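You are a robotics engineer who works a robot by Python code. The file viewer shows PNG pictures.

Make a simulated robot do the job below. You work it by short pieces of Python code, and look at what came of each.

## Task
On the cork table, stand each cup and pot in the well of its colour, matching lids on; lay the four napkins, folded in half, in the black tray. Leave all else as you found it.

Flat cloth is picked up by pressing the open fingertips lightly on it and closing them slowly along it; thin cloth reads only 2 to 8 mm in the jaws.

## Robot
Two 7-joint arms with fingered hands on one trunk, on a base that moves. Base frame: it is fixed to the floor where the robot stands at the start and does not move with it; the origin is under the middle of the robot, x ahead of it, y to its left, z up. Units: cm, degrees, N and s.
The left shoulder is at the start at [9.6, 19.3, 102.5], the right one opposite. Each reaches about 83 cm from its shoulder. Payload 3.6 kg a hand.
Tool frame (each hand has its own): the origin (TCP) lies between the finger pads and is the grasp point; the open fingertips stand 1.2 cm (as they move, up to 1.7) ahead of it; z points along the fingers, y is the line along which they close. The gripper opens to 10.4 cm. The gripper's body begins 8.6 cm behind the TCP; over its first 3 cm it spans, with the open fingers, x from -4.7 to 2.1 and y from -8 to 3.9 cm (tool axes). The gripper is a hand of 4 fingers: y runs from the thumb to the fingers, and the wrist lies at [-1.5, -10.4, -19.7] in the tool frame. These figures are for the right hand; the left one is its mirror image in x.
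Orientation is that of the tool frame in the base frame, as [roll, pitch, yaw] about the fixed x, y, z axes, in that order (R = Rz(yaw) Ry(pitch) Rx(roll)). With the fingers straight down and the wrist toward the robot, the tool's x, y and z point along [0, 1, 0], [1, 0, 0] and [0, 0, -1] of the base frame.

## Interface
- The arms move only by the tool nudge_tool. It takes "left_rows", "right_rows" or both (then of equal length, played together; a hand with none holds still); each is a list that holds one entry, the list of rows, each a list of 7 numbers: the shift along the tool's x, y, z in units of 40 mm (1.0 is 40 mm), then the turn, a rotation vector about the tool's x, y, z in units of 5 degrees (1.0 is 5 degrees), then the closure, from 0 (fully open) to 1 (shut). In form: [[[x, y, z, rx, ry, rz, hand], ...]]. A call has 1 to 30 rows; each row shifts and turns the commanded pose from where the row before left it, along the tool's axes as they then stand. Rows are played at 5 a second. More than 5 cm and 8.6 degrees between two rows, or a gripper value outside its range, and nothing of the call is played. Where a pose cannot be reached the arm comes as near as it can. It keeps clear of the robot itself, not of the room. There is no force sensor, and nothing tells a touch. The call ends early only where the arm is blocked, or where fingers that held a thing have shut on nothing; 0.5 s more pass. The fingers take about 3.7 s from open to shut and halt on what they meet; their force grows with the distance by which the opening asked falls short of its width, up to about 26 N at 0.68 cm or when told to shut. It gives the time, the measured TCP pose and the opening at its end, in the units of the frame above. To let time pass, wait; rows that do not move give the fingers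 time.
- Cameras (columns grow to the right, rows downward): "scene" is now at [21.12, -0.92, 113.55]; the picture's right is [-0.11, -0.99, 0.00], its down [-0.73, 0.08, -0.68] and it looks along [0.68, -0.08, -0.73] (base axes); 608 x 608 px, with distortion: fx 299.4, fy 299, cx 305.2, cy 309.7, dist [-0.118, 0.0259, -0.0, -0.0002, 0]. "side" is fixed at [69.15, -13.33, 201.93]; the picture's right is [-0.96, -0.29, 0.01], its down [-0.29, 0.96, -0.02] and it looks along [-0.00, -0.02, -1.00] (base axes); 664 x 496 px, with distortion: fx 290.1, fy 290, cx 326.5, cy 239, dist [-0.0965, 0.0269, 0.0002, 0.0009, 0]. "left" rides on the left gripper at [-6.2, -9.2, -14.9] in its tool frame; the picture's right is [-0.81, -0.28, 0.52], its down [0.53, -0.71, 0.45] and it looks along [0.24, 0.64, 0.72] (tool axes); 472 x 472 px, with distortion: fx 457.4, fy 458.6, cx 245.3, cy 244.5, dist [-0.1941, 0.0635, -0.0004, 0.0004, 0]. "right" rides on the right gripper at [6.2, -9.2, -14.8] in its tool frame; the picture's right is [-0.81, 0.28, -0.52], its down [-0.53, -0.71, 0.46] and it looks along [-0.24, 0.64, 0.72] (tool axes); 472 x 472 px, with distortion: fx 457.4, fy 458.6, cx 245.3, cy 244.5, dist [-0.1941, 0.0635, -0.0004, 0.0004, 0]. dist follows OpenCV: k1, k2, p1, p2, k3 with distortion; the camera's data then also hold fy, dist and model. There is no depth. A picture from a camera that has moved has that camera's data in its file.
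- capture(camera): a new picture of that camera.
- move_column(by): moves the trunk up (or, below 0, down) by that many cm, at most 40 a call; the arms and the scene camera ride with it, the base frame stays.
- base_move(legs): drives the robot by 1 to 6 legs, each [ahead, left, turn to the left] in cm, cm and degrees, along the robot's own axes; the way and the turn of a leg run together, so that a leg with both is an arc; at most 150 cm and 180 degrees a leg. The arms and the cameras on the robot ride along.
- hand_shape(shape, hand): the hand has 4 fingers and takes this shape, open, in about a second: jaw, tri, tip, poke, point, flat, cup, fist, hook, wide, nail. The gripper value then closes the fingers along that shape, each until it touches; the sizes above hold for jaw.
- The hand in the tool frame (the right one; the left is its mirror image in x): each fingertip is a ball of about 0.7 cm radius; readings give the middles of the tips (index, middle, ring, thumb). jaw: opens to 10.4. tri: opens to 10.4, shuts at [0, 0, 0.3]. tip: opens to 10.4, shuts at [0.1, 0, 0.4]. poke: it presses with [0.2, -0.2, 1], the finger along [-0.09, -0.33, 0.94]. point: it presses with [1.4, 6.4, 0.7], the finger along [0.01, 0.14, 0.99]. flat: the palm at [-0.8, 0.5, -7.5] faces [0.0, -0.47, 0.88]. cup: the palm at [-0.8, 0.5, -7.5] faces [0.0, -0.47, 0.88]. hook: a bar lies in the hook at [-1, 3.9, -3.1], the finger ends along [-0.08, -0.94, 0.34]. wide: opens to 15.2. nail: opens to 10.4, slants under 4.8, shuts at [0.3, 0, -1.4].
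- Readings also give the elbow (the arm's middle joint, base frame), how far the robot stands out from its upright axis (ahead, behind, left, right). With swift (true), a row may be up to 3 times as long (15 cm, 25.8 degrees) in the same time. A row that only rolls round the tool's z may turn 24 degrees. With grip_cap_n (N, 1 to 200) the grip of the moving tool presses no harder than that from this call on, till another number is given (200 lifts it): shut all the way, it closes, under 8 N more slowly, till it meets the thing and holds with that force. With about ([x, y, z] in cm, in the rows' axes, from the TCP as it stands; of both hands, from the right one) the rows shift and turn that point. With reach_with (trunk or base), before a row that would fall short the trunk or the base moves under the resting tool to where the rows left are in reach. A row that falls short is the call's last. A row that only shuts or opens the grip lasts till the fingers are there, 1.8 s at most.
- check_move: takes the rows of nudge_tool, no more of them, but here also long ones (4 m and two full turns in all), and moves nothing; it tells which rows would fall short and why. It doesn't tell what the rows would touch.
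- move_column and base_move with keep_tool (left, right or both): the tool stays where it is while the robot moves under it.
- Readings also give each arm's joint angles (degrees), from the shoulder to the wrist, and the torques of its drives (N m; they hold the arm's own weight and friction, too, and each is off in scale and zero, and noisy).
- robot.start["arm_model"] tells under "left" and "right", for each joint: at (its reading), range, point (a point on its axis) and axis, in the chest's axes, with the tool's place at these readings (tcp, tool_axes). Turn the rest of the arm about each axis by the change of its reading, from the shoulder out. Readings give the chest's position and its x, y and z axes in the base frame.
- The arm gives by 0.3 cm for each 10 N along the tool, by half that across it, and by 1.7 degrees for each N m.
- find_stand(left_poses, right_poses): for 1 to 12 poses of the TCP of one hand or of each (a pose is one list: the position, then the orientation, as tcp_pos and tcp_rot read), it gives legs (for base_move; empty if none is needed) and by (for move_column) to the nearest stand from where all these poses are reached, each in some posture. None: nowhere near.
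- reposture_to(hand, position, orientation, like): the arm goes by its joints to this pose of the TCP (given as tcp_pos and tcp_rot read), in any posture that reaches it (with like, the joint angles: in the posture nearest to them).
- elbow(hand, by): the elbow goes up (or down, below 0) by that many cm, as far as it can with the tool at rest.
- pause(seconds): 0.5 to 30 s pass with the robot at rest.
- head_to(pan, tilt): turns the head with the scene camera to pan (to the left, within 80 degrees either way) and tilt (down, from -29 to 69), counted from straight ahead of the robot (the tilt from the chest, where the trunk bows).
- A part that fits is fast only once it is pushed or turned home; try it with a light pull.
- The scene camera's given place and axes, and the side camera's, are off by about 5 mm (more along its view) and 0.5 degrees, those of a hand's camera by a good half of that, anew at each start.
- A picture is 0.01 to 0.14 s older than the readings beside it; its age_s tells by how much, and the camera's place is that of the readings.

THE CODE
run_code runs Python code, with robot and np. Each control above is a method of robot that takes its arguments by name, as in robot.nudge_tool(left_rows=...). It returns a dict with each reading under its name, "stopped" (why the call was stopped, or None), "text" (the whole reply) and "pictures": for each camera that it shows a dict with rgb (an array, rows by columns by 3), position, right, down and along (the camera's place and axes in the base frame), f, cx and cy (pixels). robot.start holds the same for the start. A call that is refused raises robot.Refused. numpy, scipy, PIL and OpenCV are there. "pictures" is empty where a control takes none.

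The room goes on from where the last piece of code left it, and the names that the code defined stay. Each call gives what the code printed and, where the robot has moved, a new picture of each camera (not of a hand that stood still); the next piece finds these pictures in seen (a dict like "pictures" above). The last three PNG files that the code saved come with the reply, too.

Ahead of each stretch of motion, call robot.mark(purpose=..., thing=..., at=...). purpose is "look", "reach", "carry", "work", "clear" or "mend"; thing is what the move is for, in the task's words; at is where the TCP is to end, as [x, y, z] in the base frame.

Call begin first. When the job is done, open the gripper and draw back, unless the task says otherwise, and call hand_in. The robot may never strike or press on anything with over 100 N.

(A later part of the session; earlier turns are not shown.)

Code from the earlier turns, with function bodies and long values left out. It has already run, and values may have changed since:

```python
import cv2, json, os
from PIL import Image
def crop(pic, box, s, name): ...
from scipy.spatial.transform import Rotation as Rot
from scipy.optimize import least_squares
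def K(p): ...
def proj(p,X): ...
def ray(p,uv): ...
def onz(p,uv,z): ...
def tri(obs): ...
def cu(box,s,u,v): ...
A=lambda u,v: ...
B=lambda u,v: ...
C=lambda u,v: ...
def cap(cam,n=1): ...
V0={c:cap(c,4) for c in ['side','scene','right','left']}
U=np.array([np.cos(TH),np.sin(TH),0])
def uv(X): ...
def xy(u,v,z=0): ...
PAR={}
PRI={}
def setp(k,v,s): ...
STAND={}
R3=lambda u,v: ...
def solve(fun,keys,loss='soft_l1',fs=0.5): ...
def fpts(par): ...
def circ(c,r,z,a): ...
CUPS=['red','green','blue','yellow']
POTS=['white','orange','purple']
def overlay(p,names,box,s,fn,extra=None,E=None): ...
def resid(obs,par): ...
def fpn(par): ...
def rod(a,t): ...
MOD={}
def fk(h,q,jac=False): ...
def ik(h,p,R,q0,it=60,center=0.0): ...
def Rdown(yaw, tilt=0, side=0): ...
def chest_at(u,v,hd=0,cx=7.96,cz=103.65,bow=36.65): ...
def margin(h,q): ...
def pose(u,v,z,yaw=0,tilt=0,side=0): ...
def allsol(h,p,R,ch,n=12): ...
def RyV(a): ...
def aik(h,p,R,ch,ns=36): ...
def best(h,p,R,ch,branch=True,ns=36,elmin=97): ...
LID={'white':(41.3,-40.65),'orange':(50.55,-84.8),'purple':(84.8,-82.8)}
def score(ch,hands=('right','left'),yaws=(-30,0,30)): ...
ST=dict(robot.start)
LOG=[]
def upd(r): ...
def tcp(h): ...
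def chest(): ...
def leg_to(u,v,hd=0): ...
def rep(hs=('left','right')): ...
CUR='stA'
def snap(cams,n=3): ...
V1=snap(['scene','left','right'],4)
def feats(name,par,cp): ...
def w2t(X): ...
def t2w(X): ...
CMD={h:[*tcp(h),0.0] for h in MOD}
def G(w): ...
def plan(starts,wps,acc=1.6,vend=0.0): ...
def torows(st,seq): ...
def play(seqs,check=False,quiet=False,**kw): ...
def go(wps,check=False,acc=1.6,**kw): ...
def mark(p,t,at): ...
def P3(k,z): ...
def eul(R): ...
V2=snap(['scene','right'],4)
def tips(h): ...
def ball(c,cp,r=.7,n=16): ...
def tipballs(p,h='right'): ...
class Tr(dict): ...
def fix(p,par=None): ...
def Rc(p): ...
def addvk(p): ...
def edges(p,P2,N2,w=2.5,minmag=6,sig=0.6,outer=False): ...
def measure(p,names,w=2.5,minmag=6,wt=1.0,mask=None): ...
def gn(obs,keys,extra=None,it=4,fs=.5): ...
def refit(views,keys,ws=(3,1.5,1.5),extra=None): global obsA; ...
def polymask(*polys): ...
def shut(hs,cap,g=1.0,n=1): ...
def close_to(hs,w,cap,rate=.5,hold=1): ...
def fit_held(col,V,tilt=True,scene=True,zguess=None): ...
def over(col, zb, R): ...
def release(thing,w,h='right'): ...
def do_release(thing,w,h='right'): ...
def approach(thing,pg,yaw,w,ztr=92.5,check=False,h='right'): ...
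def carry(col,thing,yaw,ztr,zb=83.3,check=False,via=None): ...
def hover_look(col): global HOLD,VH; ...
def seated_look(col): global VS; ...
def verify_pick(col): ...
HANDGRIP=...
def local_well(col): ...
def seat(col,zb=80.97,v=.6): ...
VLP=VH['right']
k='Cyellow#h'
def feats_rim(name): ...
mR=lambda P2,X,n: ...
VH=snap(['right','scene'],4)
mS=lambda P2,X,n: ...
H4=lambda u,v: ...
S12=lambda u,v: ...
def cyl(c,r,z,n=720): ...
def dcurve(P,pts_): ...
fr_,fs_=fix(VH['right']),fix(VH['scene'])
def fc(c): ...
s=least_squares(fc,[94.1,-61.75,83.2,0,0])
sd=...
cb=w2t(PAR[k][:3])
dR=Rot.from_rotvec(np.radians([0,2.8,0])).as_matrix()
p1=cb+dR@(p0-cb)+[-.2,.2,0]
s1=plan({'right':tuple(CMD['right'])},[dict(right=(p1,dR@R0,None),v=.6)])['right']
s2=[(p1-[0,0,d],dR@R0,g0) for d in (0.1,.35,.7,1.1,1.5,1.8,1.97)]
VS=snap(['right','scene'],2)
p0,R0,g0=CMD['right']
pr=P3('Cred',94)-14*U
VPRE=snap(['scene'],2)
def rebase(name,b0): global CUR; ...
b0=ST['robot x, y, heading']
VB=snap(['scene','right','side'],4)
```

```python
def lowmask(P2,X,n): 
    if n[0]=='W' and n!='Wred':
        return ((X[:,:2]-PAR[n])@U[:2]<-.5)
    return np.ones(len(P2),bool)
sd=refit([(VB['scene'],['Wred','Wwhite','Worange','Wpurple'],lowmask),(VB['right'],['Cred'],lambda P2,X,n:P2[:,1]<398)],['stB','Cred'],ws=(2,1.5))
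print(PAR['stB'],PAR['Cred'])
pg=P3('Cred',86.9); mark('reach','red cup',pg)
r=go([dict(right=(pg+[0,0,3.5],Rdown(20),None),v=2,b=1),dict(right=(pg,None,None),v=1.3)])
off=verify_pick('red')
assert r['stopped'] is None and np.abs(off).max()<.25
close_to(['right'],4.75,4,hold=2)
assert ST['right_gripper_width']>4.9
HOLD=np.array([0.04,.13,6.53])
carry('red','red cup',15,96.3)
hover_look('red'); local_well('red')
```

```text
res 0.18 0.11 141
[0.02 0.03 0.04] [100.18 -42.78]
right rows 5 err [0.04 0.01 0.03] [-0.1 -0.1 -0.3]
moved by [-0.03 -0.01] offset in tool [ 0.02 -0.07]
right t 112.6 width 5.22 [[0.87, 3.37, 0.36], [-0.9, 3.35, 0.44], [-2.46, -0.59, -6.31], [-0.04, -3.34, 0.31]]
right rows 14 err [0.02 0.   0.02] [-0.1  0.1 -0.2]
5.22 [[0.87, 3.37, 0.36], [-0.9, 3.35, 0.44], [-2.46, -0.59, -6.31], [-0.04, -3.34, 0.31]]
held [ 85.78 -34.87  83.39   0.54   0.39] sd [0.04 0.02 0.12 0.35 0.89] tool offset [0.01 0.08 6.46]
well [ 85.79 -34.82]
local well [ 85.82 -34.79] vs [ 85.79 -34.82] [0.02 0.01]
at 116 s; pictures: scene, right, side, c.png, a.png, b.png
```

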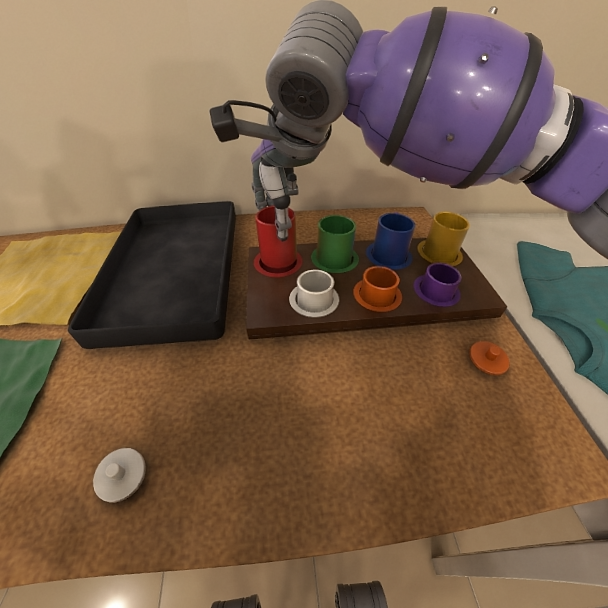

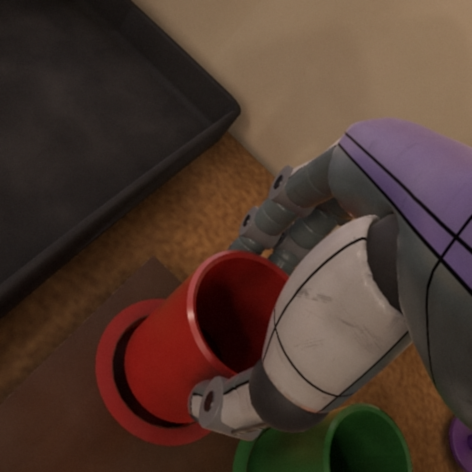

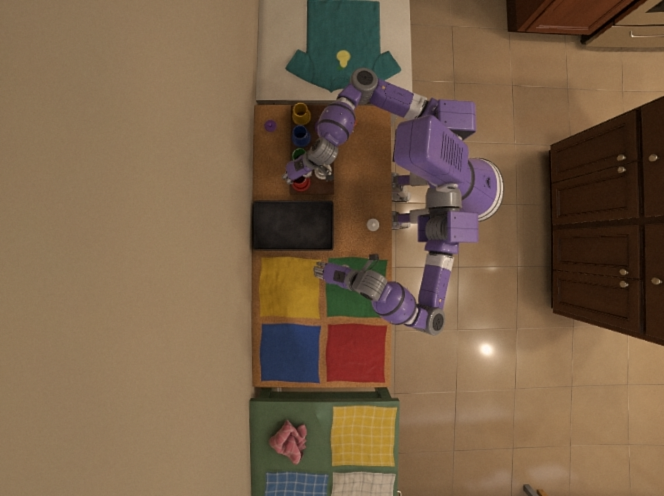

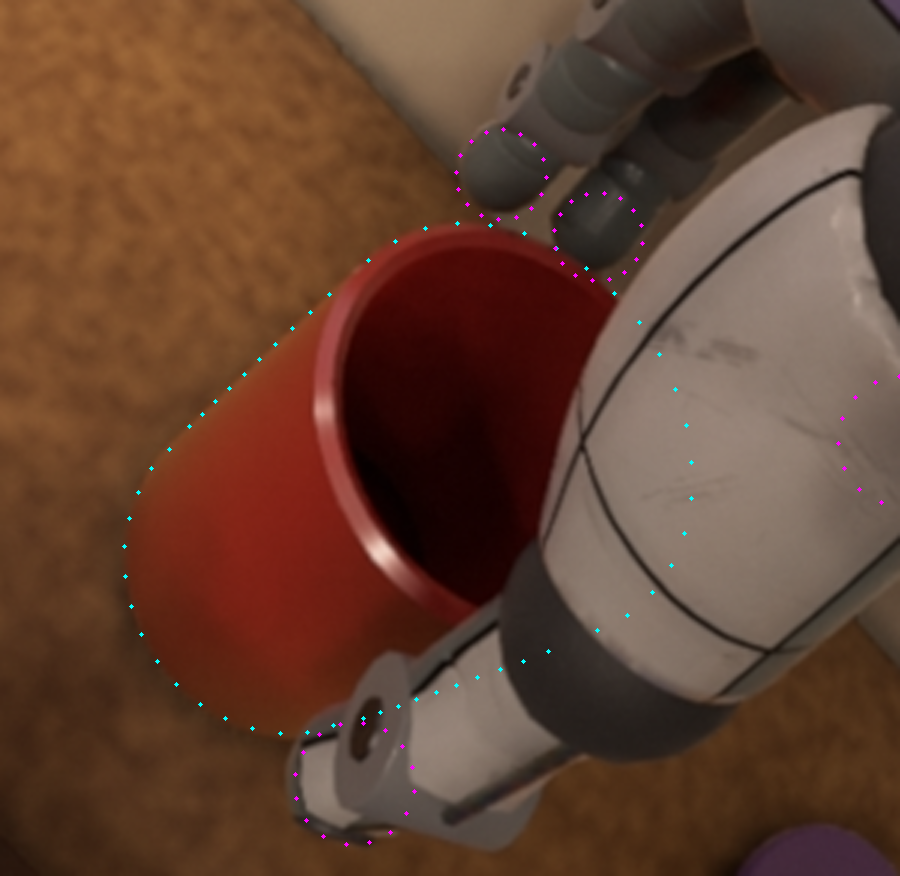

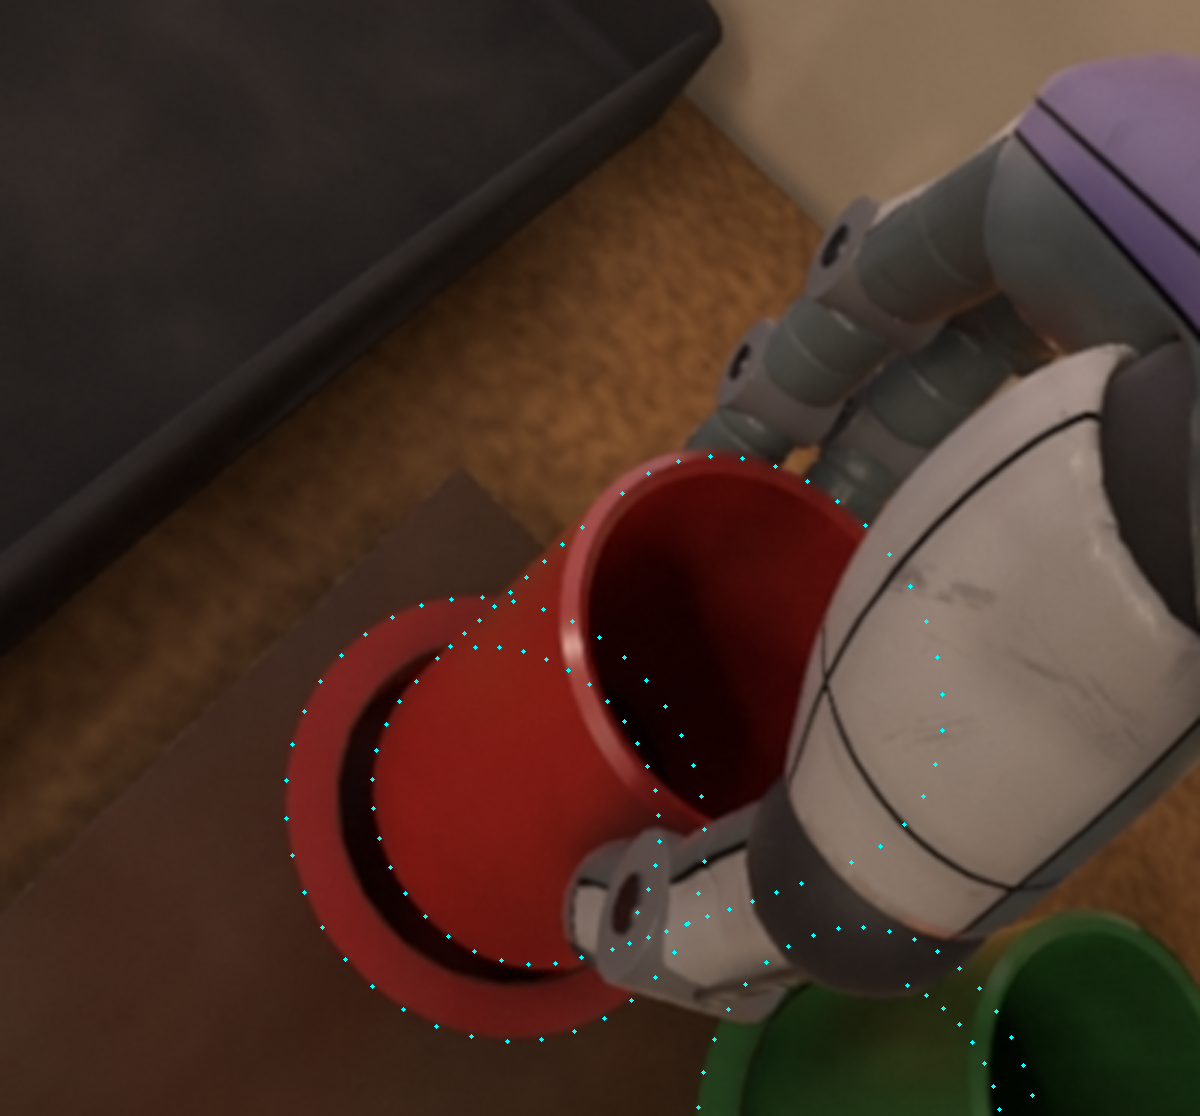

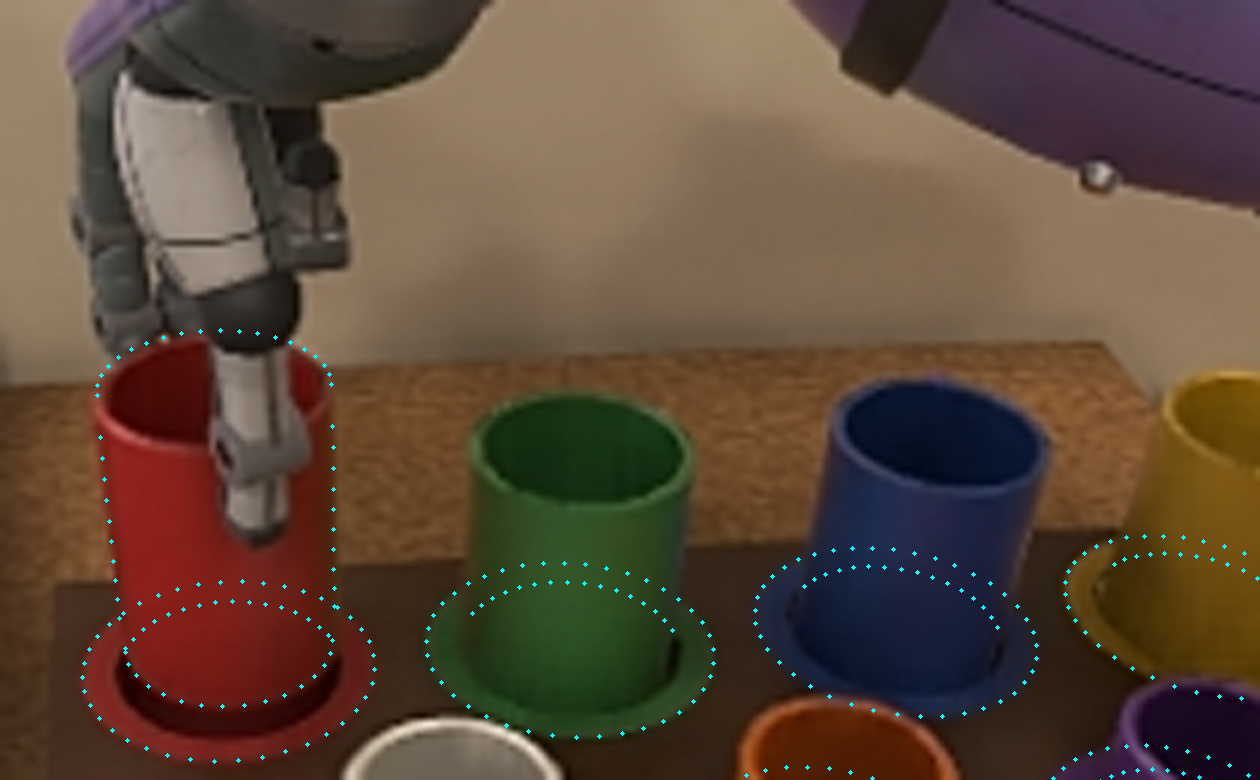

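```python
k='Cred#h'; d=np.r_[PAR['Wred#l']-PAR[k][:2],0]*.8; p0,R0,g0=CMD['right']; dz=PAR[k][2]-81.08
play({'right':[(p0+d-[0,0,a*dz],R0,g0) for a in (.06,.2,.38,.6,.8,.94,1)]})
seated_look('red')
crop(VLP,(110,130,205,220),11,'c.png')
```

```text
right rows 7 err [-0.1   0.15  0.28] [ 0.1  0.1 -0.1]
5.28 [[0.9, 3.26, 0.44], [-0.91, 3.3, 0.41], [-2.46, -0.59, -6.31], [0.15, -3.44, 0.29]]
held [ 85.92 -34.75  81.3   -1.08  -1.1 ] sd [0.05 0.03 0.12 0.41 0.95] tool offset [-0.2   0.27  6.5 ]
at 118 s; pictures: scene, right, side, a.png, b.png, c.png
```

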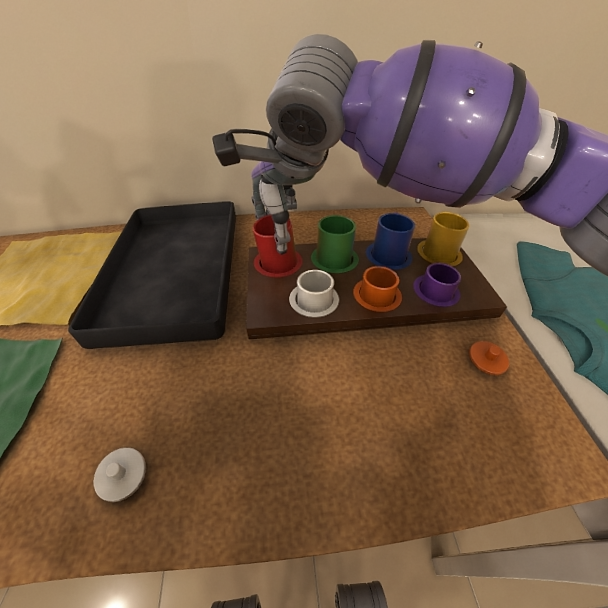

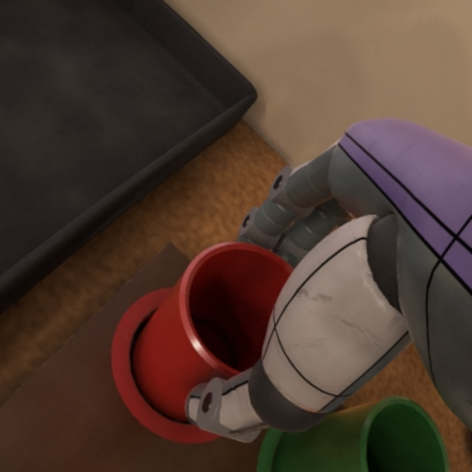

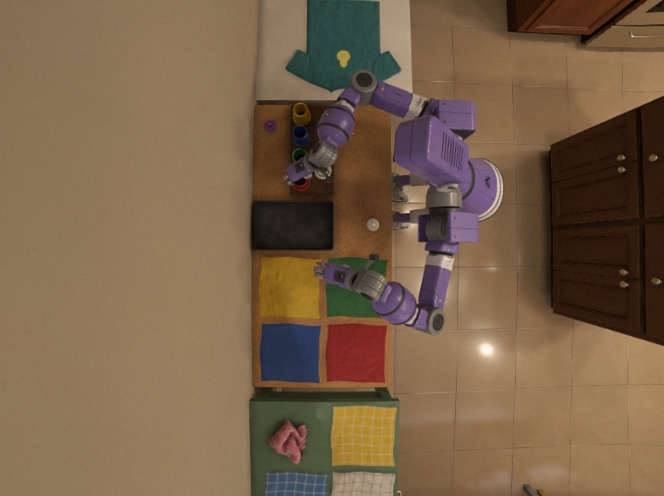

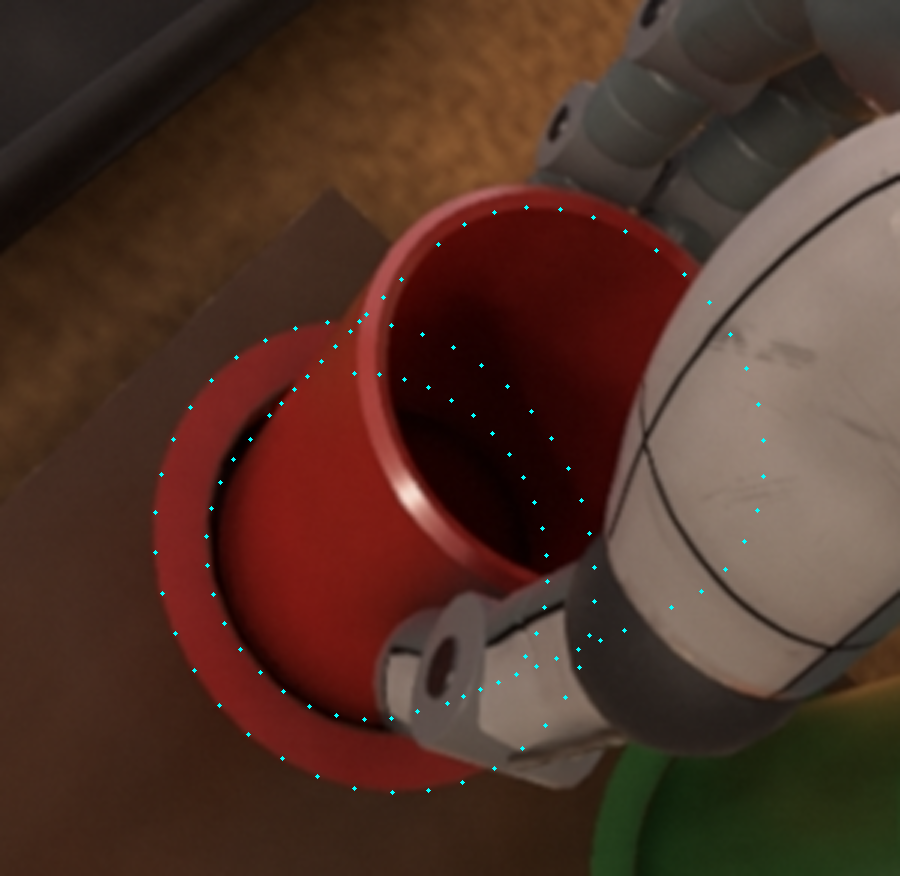

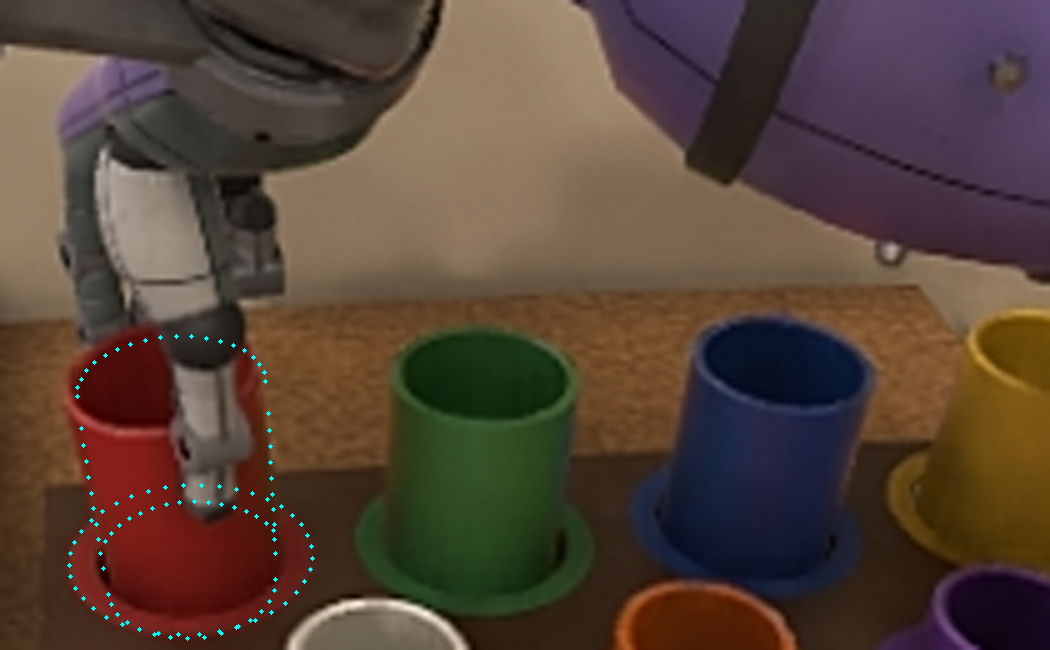

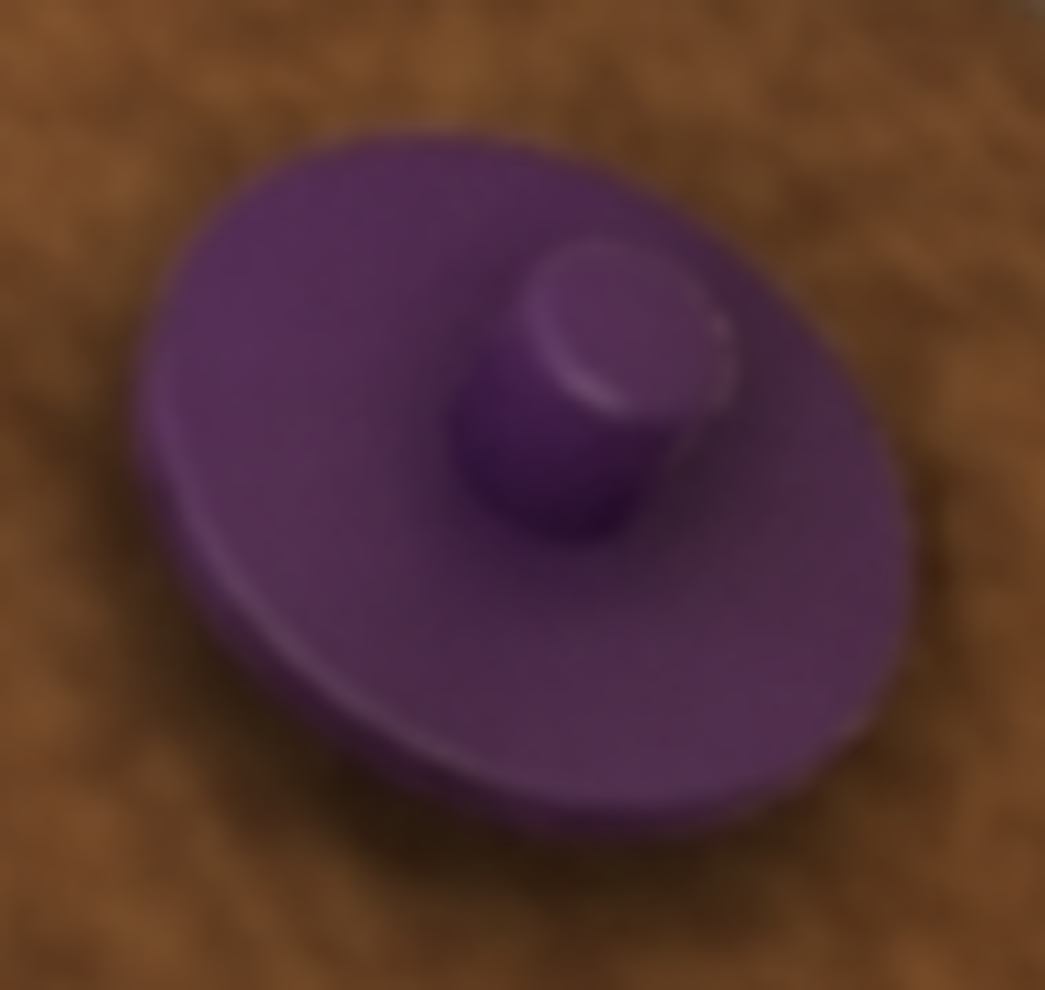

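```python
VS=snap(['right','scene'],4)
H3=lambda u,v: cu((60,180),3,u,v)
fr_,fs_=fix(VS['right']),fix(VS['scene'])
# rim fit with outer and inner circles
def rim_obs(p,k,rs,w=3,mask=None):
    f=fix(p); out=[]; a=np.linspace(0,2*np.pi,48,endpoint=False)
    for r,z in rs:
        def fun(q,r=r,z=z,a=a):
            c=q[k]; X=circ((0,0),r,z,a)
            if len(c)>3: X=X@Rot.from_rotvec(np.radians([c[3],c[4],0])).as_matrix().T
            return X+c[:3]
        X=fun(PAR); P2=proj(f,X); t=np.roll(P2,-1,0)-np.roll(P2,1,0); t/=np.linalg.norm(t,axis=1,keepdims=True); N=np.c_[-t[:,1],t[:,0]]
        E,ok=edges(p,P2,N,w,4)
        if mask is not None: ok&=mask(P2,X,k)
        out.append((p,fun,E,N,ok*1.,k))
    return out
def fc(c):
    S5=lambda u,v: cu((240,150),5,u,v)
    return np.r_[dcurve(proj(fr_,cyl(c,2.82,7.63)),[H3(*q) for q in[(420,215),(520,184),(620,203),(690,250),(358,350),(375,460),(420,530),(480,578)]]),
      dcurve(proj(fr_,cyl(c,2.5,7.68)),[H3(*q) for q in[(389,350),(410,265),(520,208),(620,228),(405,450),(460,530),(535,574)]]),
      dcurve(proj(fs_,cyl(c,2.82,7.63)),[S5(*q) for q in[(66,390),(100,342),(150,325),(90,428),(150,436)]]),
      dcurve(proj(fr_,cyl(c,2.83,82.6-c[2])),[H3(*q) for q in[(218,530),(240,455)]])*1]
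s=least_squares(fc,[85.8,-34.8,81.4,-2,0]); print(s.x,s.fun, 'well',PAR['Wred#l'])
PAR['Cred#h']=s.x.copy()
top=lambda P2,X,n:X[:,2]>86
for n in ['green','blue','yellow']:
    kk='C'+n+'#w'; PRI[kk]=(np.r_[PAR['W'+n],81.05],np.array([.1,.1,.5]))
    for w in(2,1.5): sd=gn(measure(VS['scene'],[kk],w=w,mask=top)+measure(VPRE['scene'],[kk],w=w,mask=top),[kk],it=2)
    print(n,PAR[kk],sd[kk])
overlay(VS['right'],['Cred#h','Wred'],(60,180,360,472),3,'a.png',extra=cyl(s.x,2.5,7.68,60)); overlay(VS['scene'],['Cred#h','Cgreen#w'],(240,190,370,290),9,'b.png')
print(LOG[-1]['right_joint torques'],LOG[-2]['right_joint torques'])
```

```text
[ 85.87 -34.79  82.02  -3.06  -5.14] [ 1.23 -0.02  0.89  1.2  -0.46  0.88  0.68 -0.38 -1.5   0.8  -1.17 -1.04 -0.32  0.42 -0.47 -0.94 -0.73 -0.68  0.59  0.33  0.52 -0.27] well [ 85.82 -34.79]
green [ 88.51 -43.76  81.05] [0.1  0.04 0.07]
blue [ 91.25 -52.76  81.07] [0.1  0.04 0.06]
yellow [ 93.99 -61.74  80.97] [0.09 0.05 0.06]
[15.79, 1.36, 5.48, 0.78, -0.88, 0.03, -0.01] [18.49, -0.22, 7.51, 1.56, -0.32, 0.41, 0.05]
at 118 s; pictures: a.png, b.png
```

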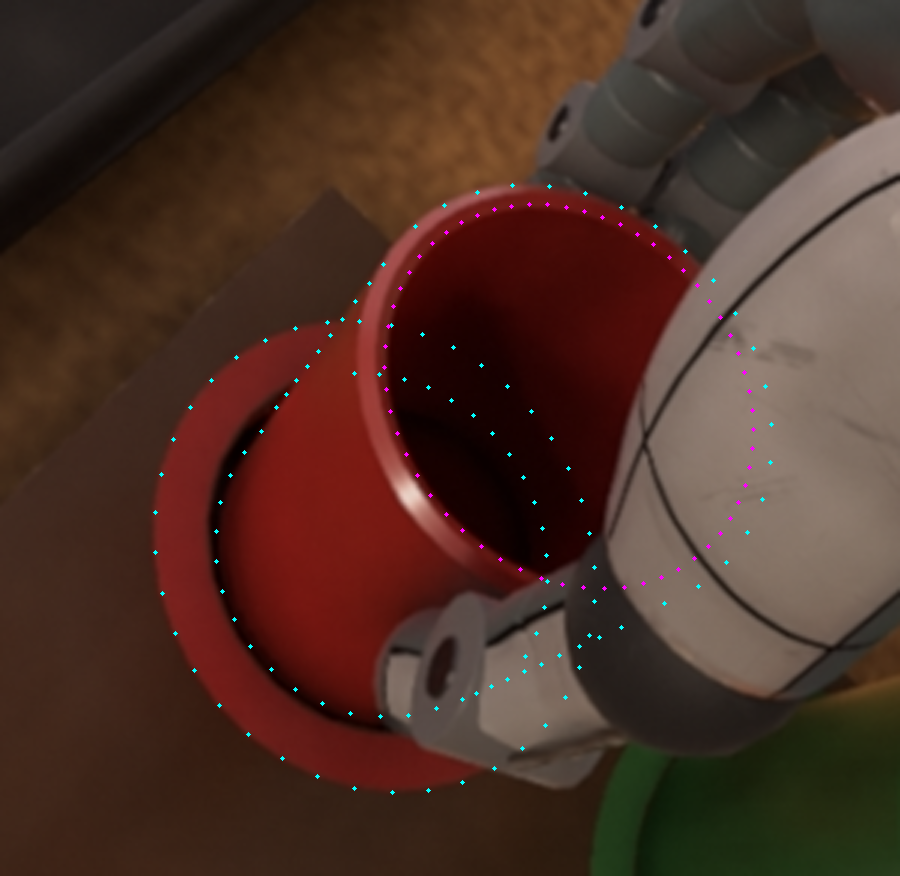

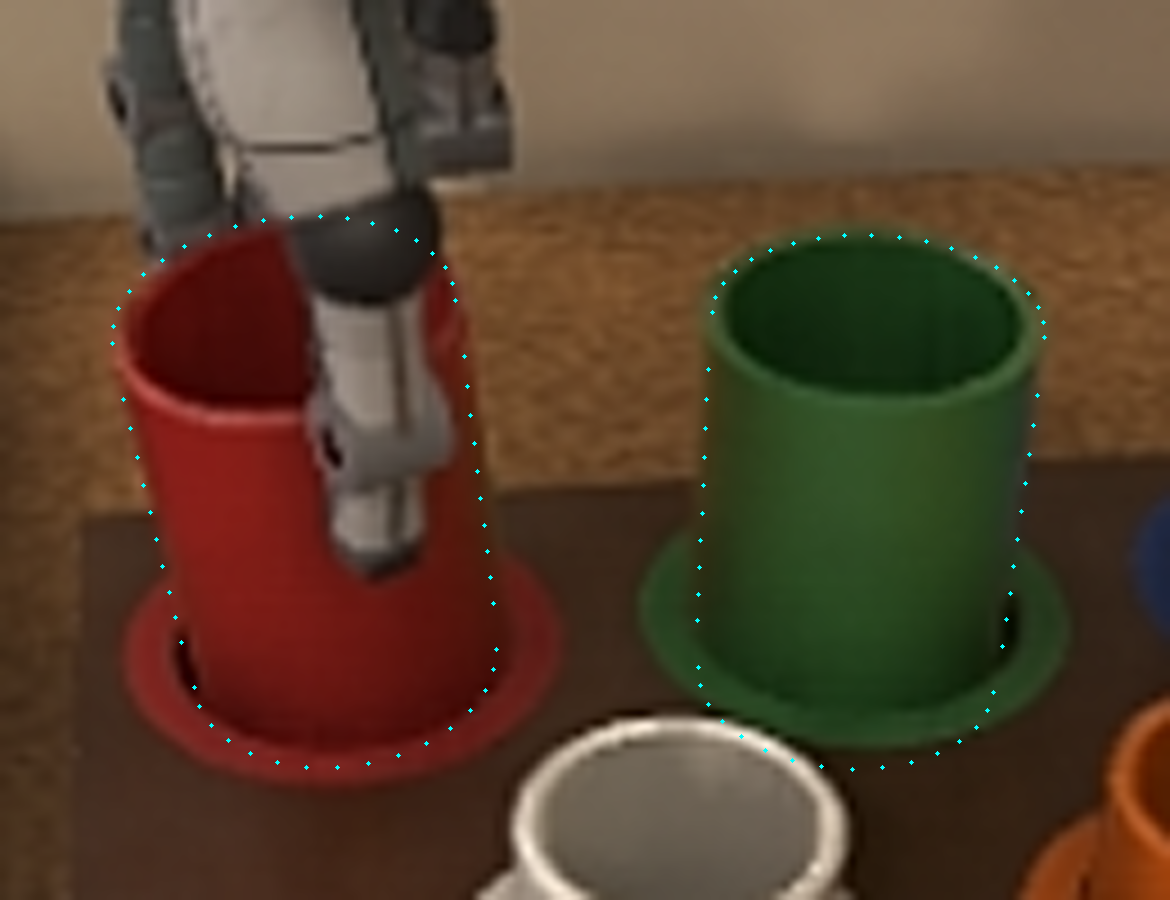

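```python
p0,R0,g0=CMD['right']; pa=tcp('right')[0]; cb=w2t(PAR['Cred#h'][:3])
sh=np.array([-.86,.51,0])*.2
def pose_at(a,dz,s=1):
    dR=Rot.from_rotvec(a*np.radians([3,4.6,0])).as_matrix(); return (cb+dR@(pa-cb)+sh*s+[0,0,dz],dR@R0,g0)
seq=[pose_at(0,.15,0),pose_at(.2,.35,.6),pose_at(.5,.35),pose_at(.7,.2),pose_at(.9,-.1),pose_at(1,-.4),pose_at(1,-.7),pose_at(1,-.92),pose_at(1,-.97)]
mark('mend','red cup',seq[-1][0]); play({'right':seq})
VS=snap(['right','scene'],3); print(ST['right_gripper_width'],ST['right_fingertips'],ST['right_joint torques'])
PAR['Cred#w']=np.r_[PAR['Wred'],81.05]
overlay(VS['right'],['Cred#w'],(60,180,360,472),3,'a.png',extra=cyl(np.r_[PAR['Cred#w'],0,0],2.5,7.68,60)); overlay(VS['scene'],['Cred#w','Cgreen#w'],(240,190,370,290),9,'b.png')
```

```text
right rows 9 err [-0.01 -0.02  0.22] [ 0.1 -0.2 -0.1]
5.28 [[0.95, 3.35, 0.41], [-0.87, 3.28, 0.34], [-2.46, -0.59, -6.31], [-0.06, -3.41, 0.35]] [15.46, 0.21, 5.64, 1.89, -0.21, 0.36, 0.02]
at 120 s; pictures: scene, right, side, a.png, b.png
```

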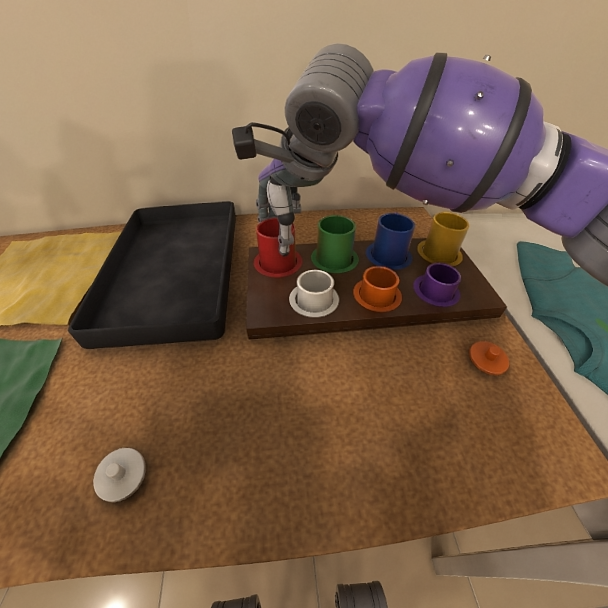

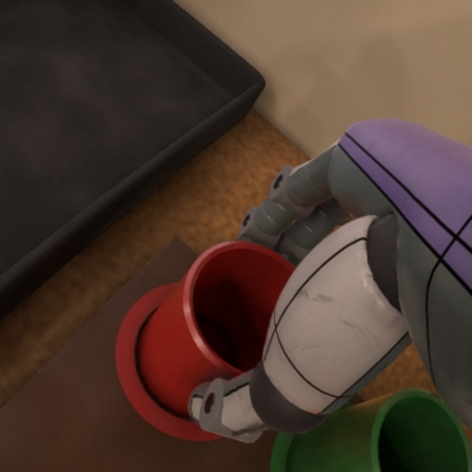

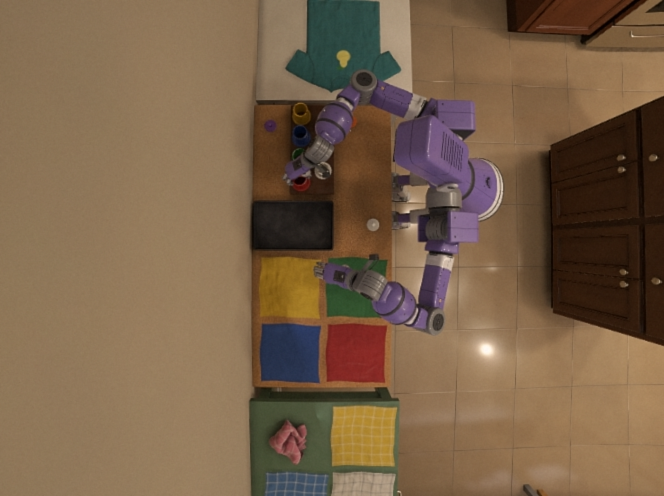

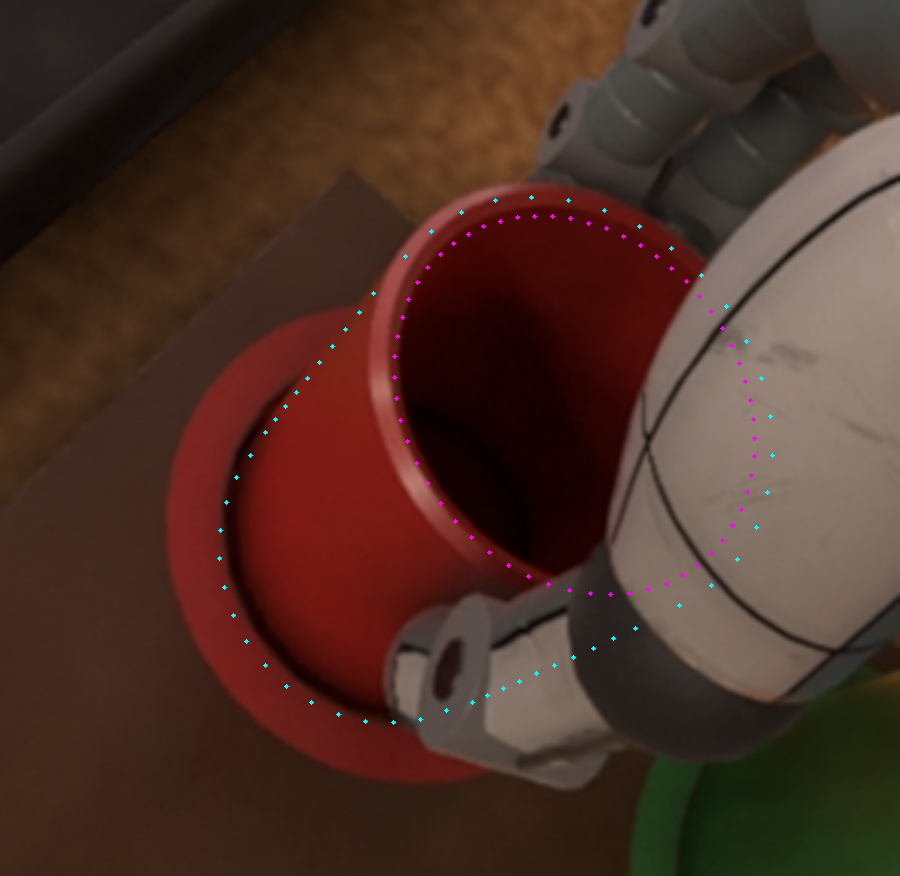

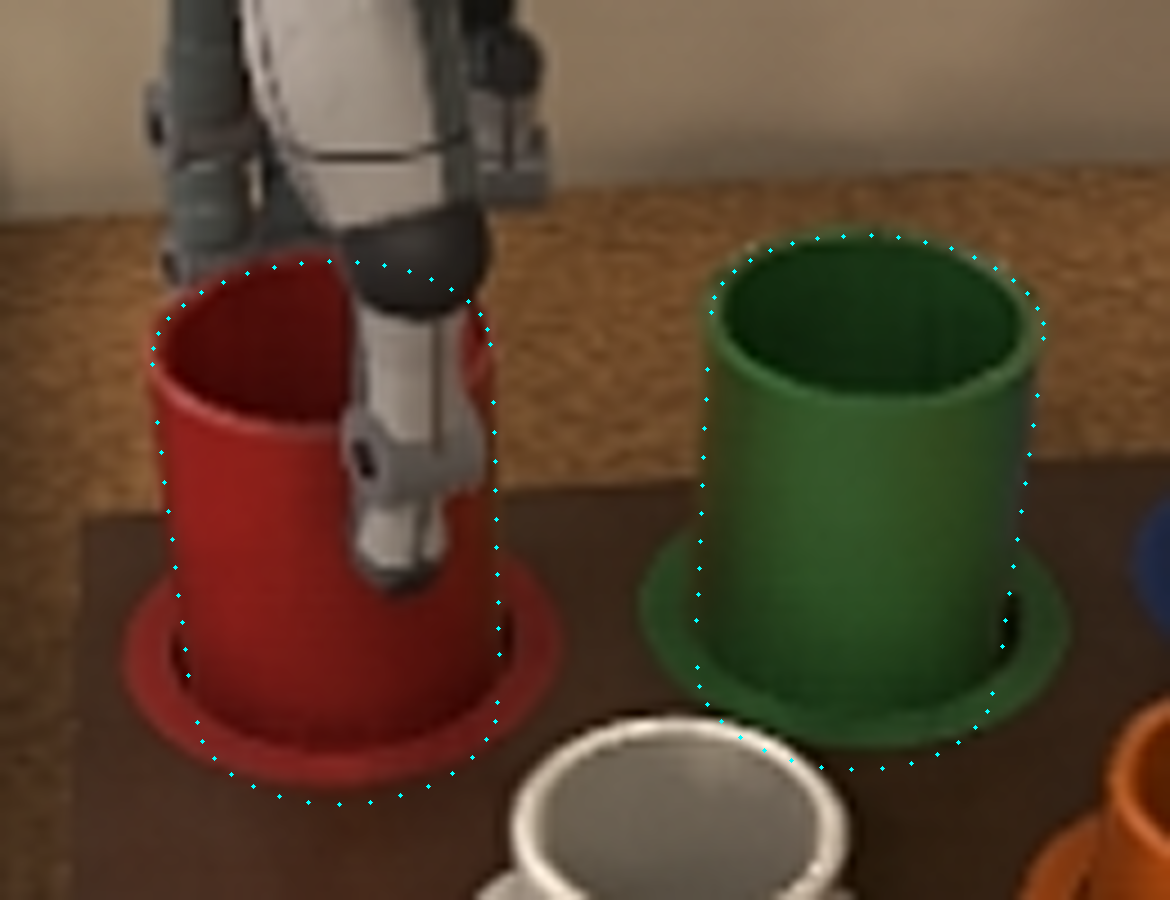

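```python
def mosaic(items,fn):
    ims=[cv2.resize(np.ascontiguousarray(np.asarray(p['rgb'])[b[1]:b[3],b[0]:b[2]]),None,fx=s,fy=s,interpolation=cv2.INTER_CUBIC) for p,b,s in items]
    H=max(i.shape[0] for i in ims); Image.fromarray(np.hstack([np.pad(i,((0,H-i.shape[0]),(0,0),(0,0))) for i in ims])).save(fn)
def feats_lid(name,par,cp):
    out=[]; c=par[name]; d=np.arctan2(*(c[:2]-cp[:2])[::-1])
    def TT(a): return np.stack([-np.sin(a),np.cos(a),0*a],1)
    def place(q,X):
        c=q[name]; zb=q['table'][0] if len(c)<3 else c[2]
        if len(c)>3: X=X@Rot.from_rotvec(np.radians([c[3],c[4],0])).as_matrix().T
        return X+[c[0],c[1],zb]
    # lid = R, z under disc, z top of disc, knob r, knob top
    a=d+np.linspace(-1.5,1.5,20); out.append((lambda q,a=a:place(q,circ((0,0),q['lid'][0],q['lid'][2],a)),TT(a)))
    a=d+np.pi+np.linspace(-1.5,1.5,20); out.append((lambda q,a=a:place(q,circ((0,0),q['lid'][0],q['lid'][1],a)),TT(a)))
    return out
_feats=feats
def feats(name,par,cp): return feats_lid(name,par,cp) if name[0]=='L' else _feats(name,par,cp)
setp('lid',[2.55,.55,.85,.7,2.2],[.2,.3,.3,.1,.3])
for n in POTS: PAR['L'+n]=xy(LID[n][0]+.1,LID[n][1]-.1)[:2]
LV=[(V0['scene'],['Lwhite','Lpurple']),(V0['right'],['Lpurple']),(V0['side'],['Lwhite','Lorange','Lpurple']),(V1['right'],['Lorange']),(V2['scene'],['Lwhite','Lorange','Lpurple']),(VB['scene'],['Lwhite','Lorange']),(VLP,['Lpurple'])]
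for v in LV: addvk(v[0])
for w in (5,3,2,1.5): sd=gn(sum([measure(p,n,w=w if p['cam']=='right' else min(w,2.5)) for p,n in LV],[]),['lid']+['L'+n for n in POTS],it=3,fs=max(.5,w/4))
for k in sd: print(k,PAR[k],sd[k])
def knob(k):
    c=np.r_[PAR[k][:2],PAR['table'][0] if len(PAR[k])<3 else PAR[k][2],0,0]
    if len(PAR[k])>3: c=PAR[k]
    L_=PAR['lid']; return np.vstack([cyl(c,L_[3],L_[4],17),cyl(c,L_[3],L_[2],17)])
def lidshot(p,k,s,hw):
    c=proj(fix(p),[*PAR[k][:2],PAR['table'][0]+1.2 if len(PAR[k])<3 else PAR[k][2]+1.2])[0].round().astype(int)
    x0=max(0,c[0]-hw); y0=max(0,c[1]-hw); overlay(p,[k],(x0,y0,x0+2*hw,y0+2*hw),s,'t.png',extra=knob(k)); im=np.array(Image.open('t.png')); os.remove('t.png'); return im
def row(ims,fn):
    H=max(i.shape[0] for i in ims); Image.fromarray(np.hstack([np.pad(i,((0,H-i.shape[0]),(0,0),(0,0))) for i in ims])).save(fn)
row([lidshot(VLP,'Lpurple',7,45),lidshot(V1['right'],'Lorange',9,35)],'a.png')
row([lidshot(VB['scene'],'Lwhite',9,35),lidshot(V2['scene'],'Lpurple',20,15)],'b.png')
row([lidshot(V0['scene'],'Lwhite',13,24),lidshot(V2['scene'],'Lorange',14,22)],'c.png')
```

```text
lid [2.57 0.73 0.83 0.7  2.2 ] [0.01 0.03 0.03 0.1  0.3 ]
Lwhite [ 51.59 -26.83] [0.02 0.02]
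Lorange [ 73.56 -66.4 ] [0.03 0.02]
Lpurple [105.79 -54.41] [0.04 0.02]
at 120 s; pictures: a.png, b.png, c.png
```

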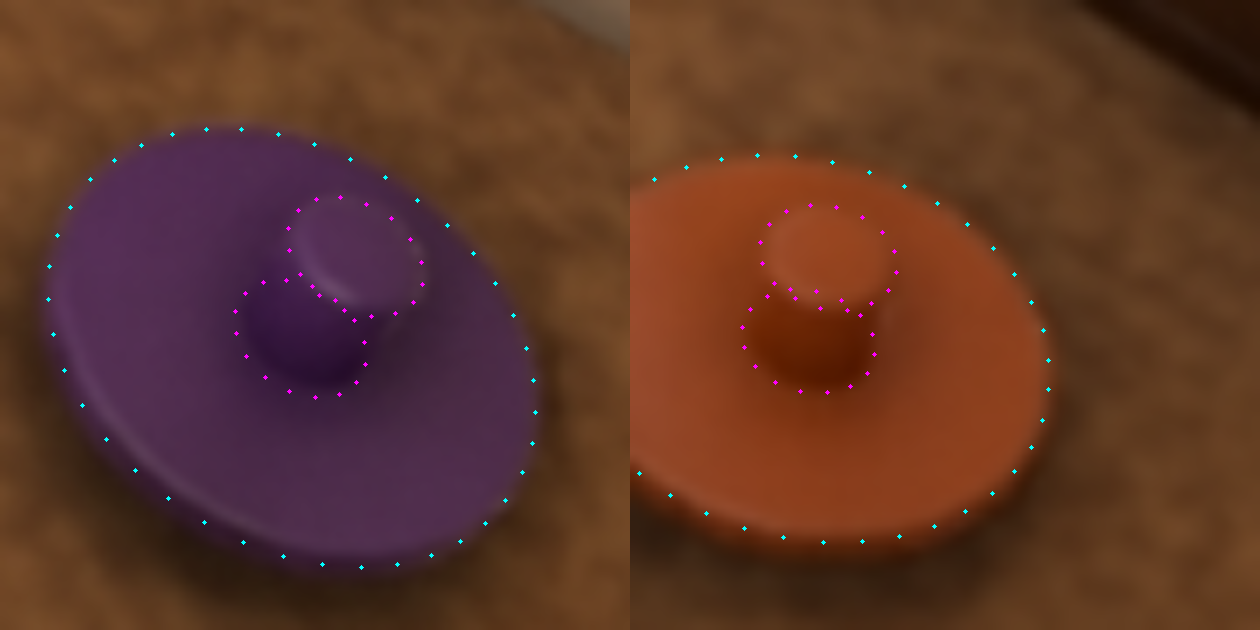

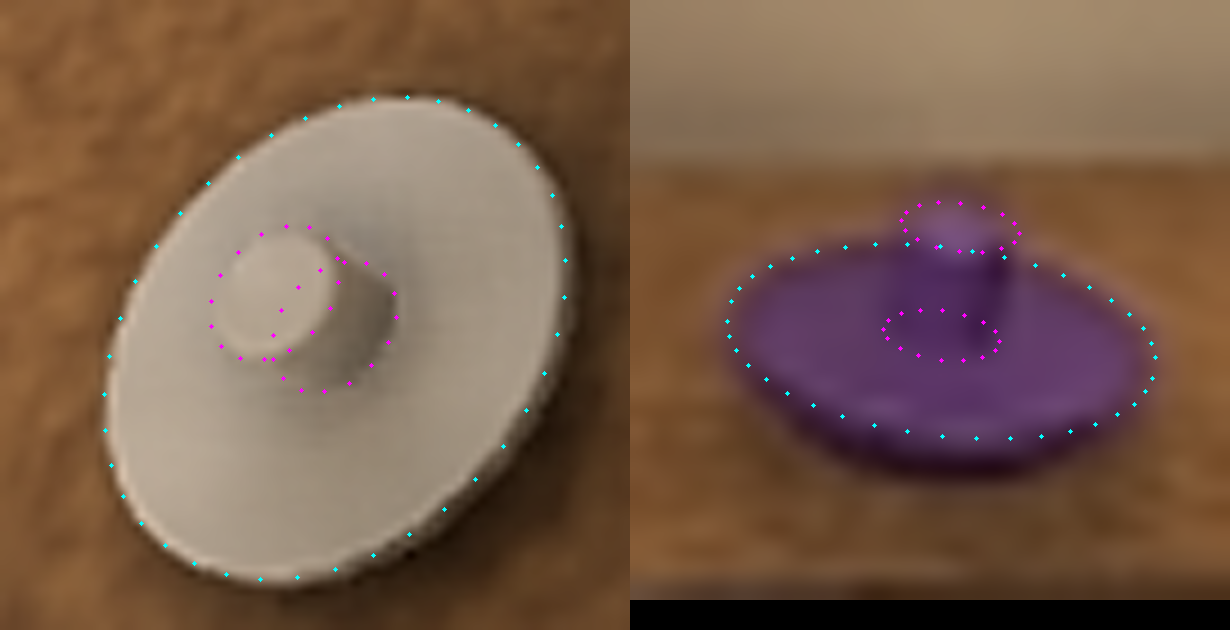

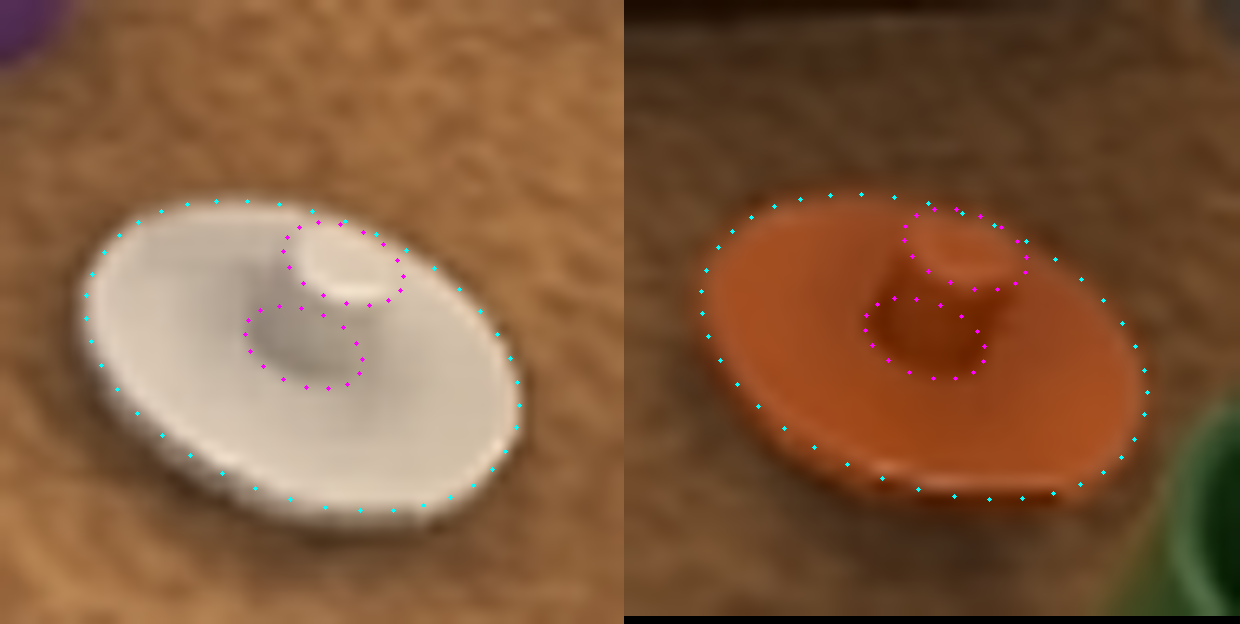

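```python
PAR['lid']=np.array([2.6,.62,.88,.68,2.25]); PRI['lid']=(PAR['lid'].copy(),np.array([.02,.05,.05,.05,.05]))
do_release('red cup',7.2)
def approach_lid(col,yaw,ztr=92.5,zend=84.2):
    pg=P3('L'+col,82.5)-Rdown(yaw)[:,1]*.15; p0,R0,g0=CMD['right']; R1=Rdown(yaw)
    mark('reach',col+' lid',pg)
    return go([dict(right=(np.r_[p0[:2],ztr],None,None),v=2.5,b=2),dict(right=(np.r_[pg[:2],ztr],R1,G(4.6) if g0<G(4.6) else None),v=4.2,b=3.0),dict(right=(np.r_[pg[:2],zend],None,G(3.4)),v=2.2)])
r=approach_lid('purple',0); rep(['right']); print(ST['right_fingertips'])
VL=snap(['right'],3)
row([lidshot(VL['right'],'Lpurple',5,100)],'a.png')
```

```text
right rows 14 err [-0.   -0.01 -0.01] [ 0.1 -0.1  0.2]
t 125.0 stopped None base [ 10.38 -56.99] -0.5 chest [34.26, -49.17, 103.81]
right [ 84.95 -83.17  84.19] yaw 0.2 zaxis [0.002, 0.002, -1.0] w 3.52 q [121.4, 35.5, -76.2, 57.9, 66.8, -62.3, 23.4]
[[0.94, 2.38, 0.43], [-0.81, 2.61, 0.34], [-2.48, -0.71, -5.63], [-0.04, -2.53, 0.2]]
at 125 s; pictures: scene, right, side, a.png
```

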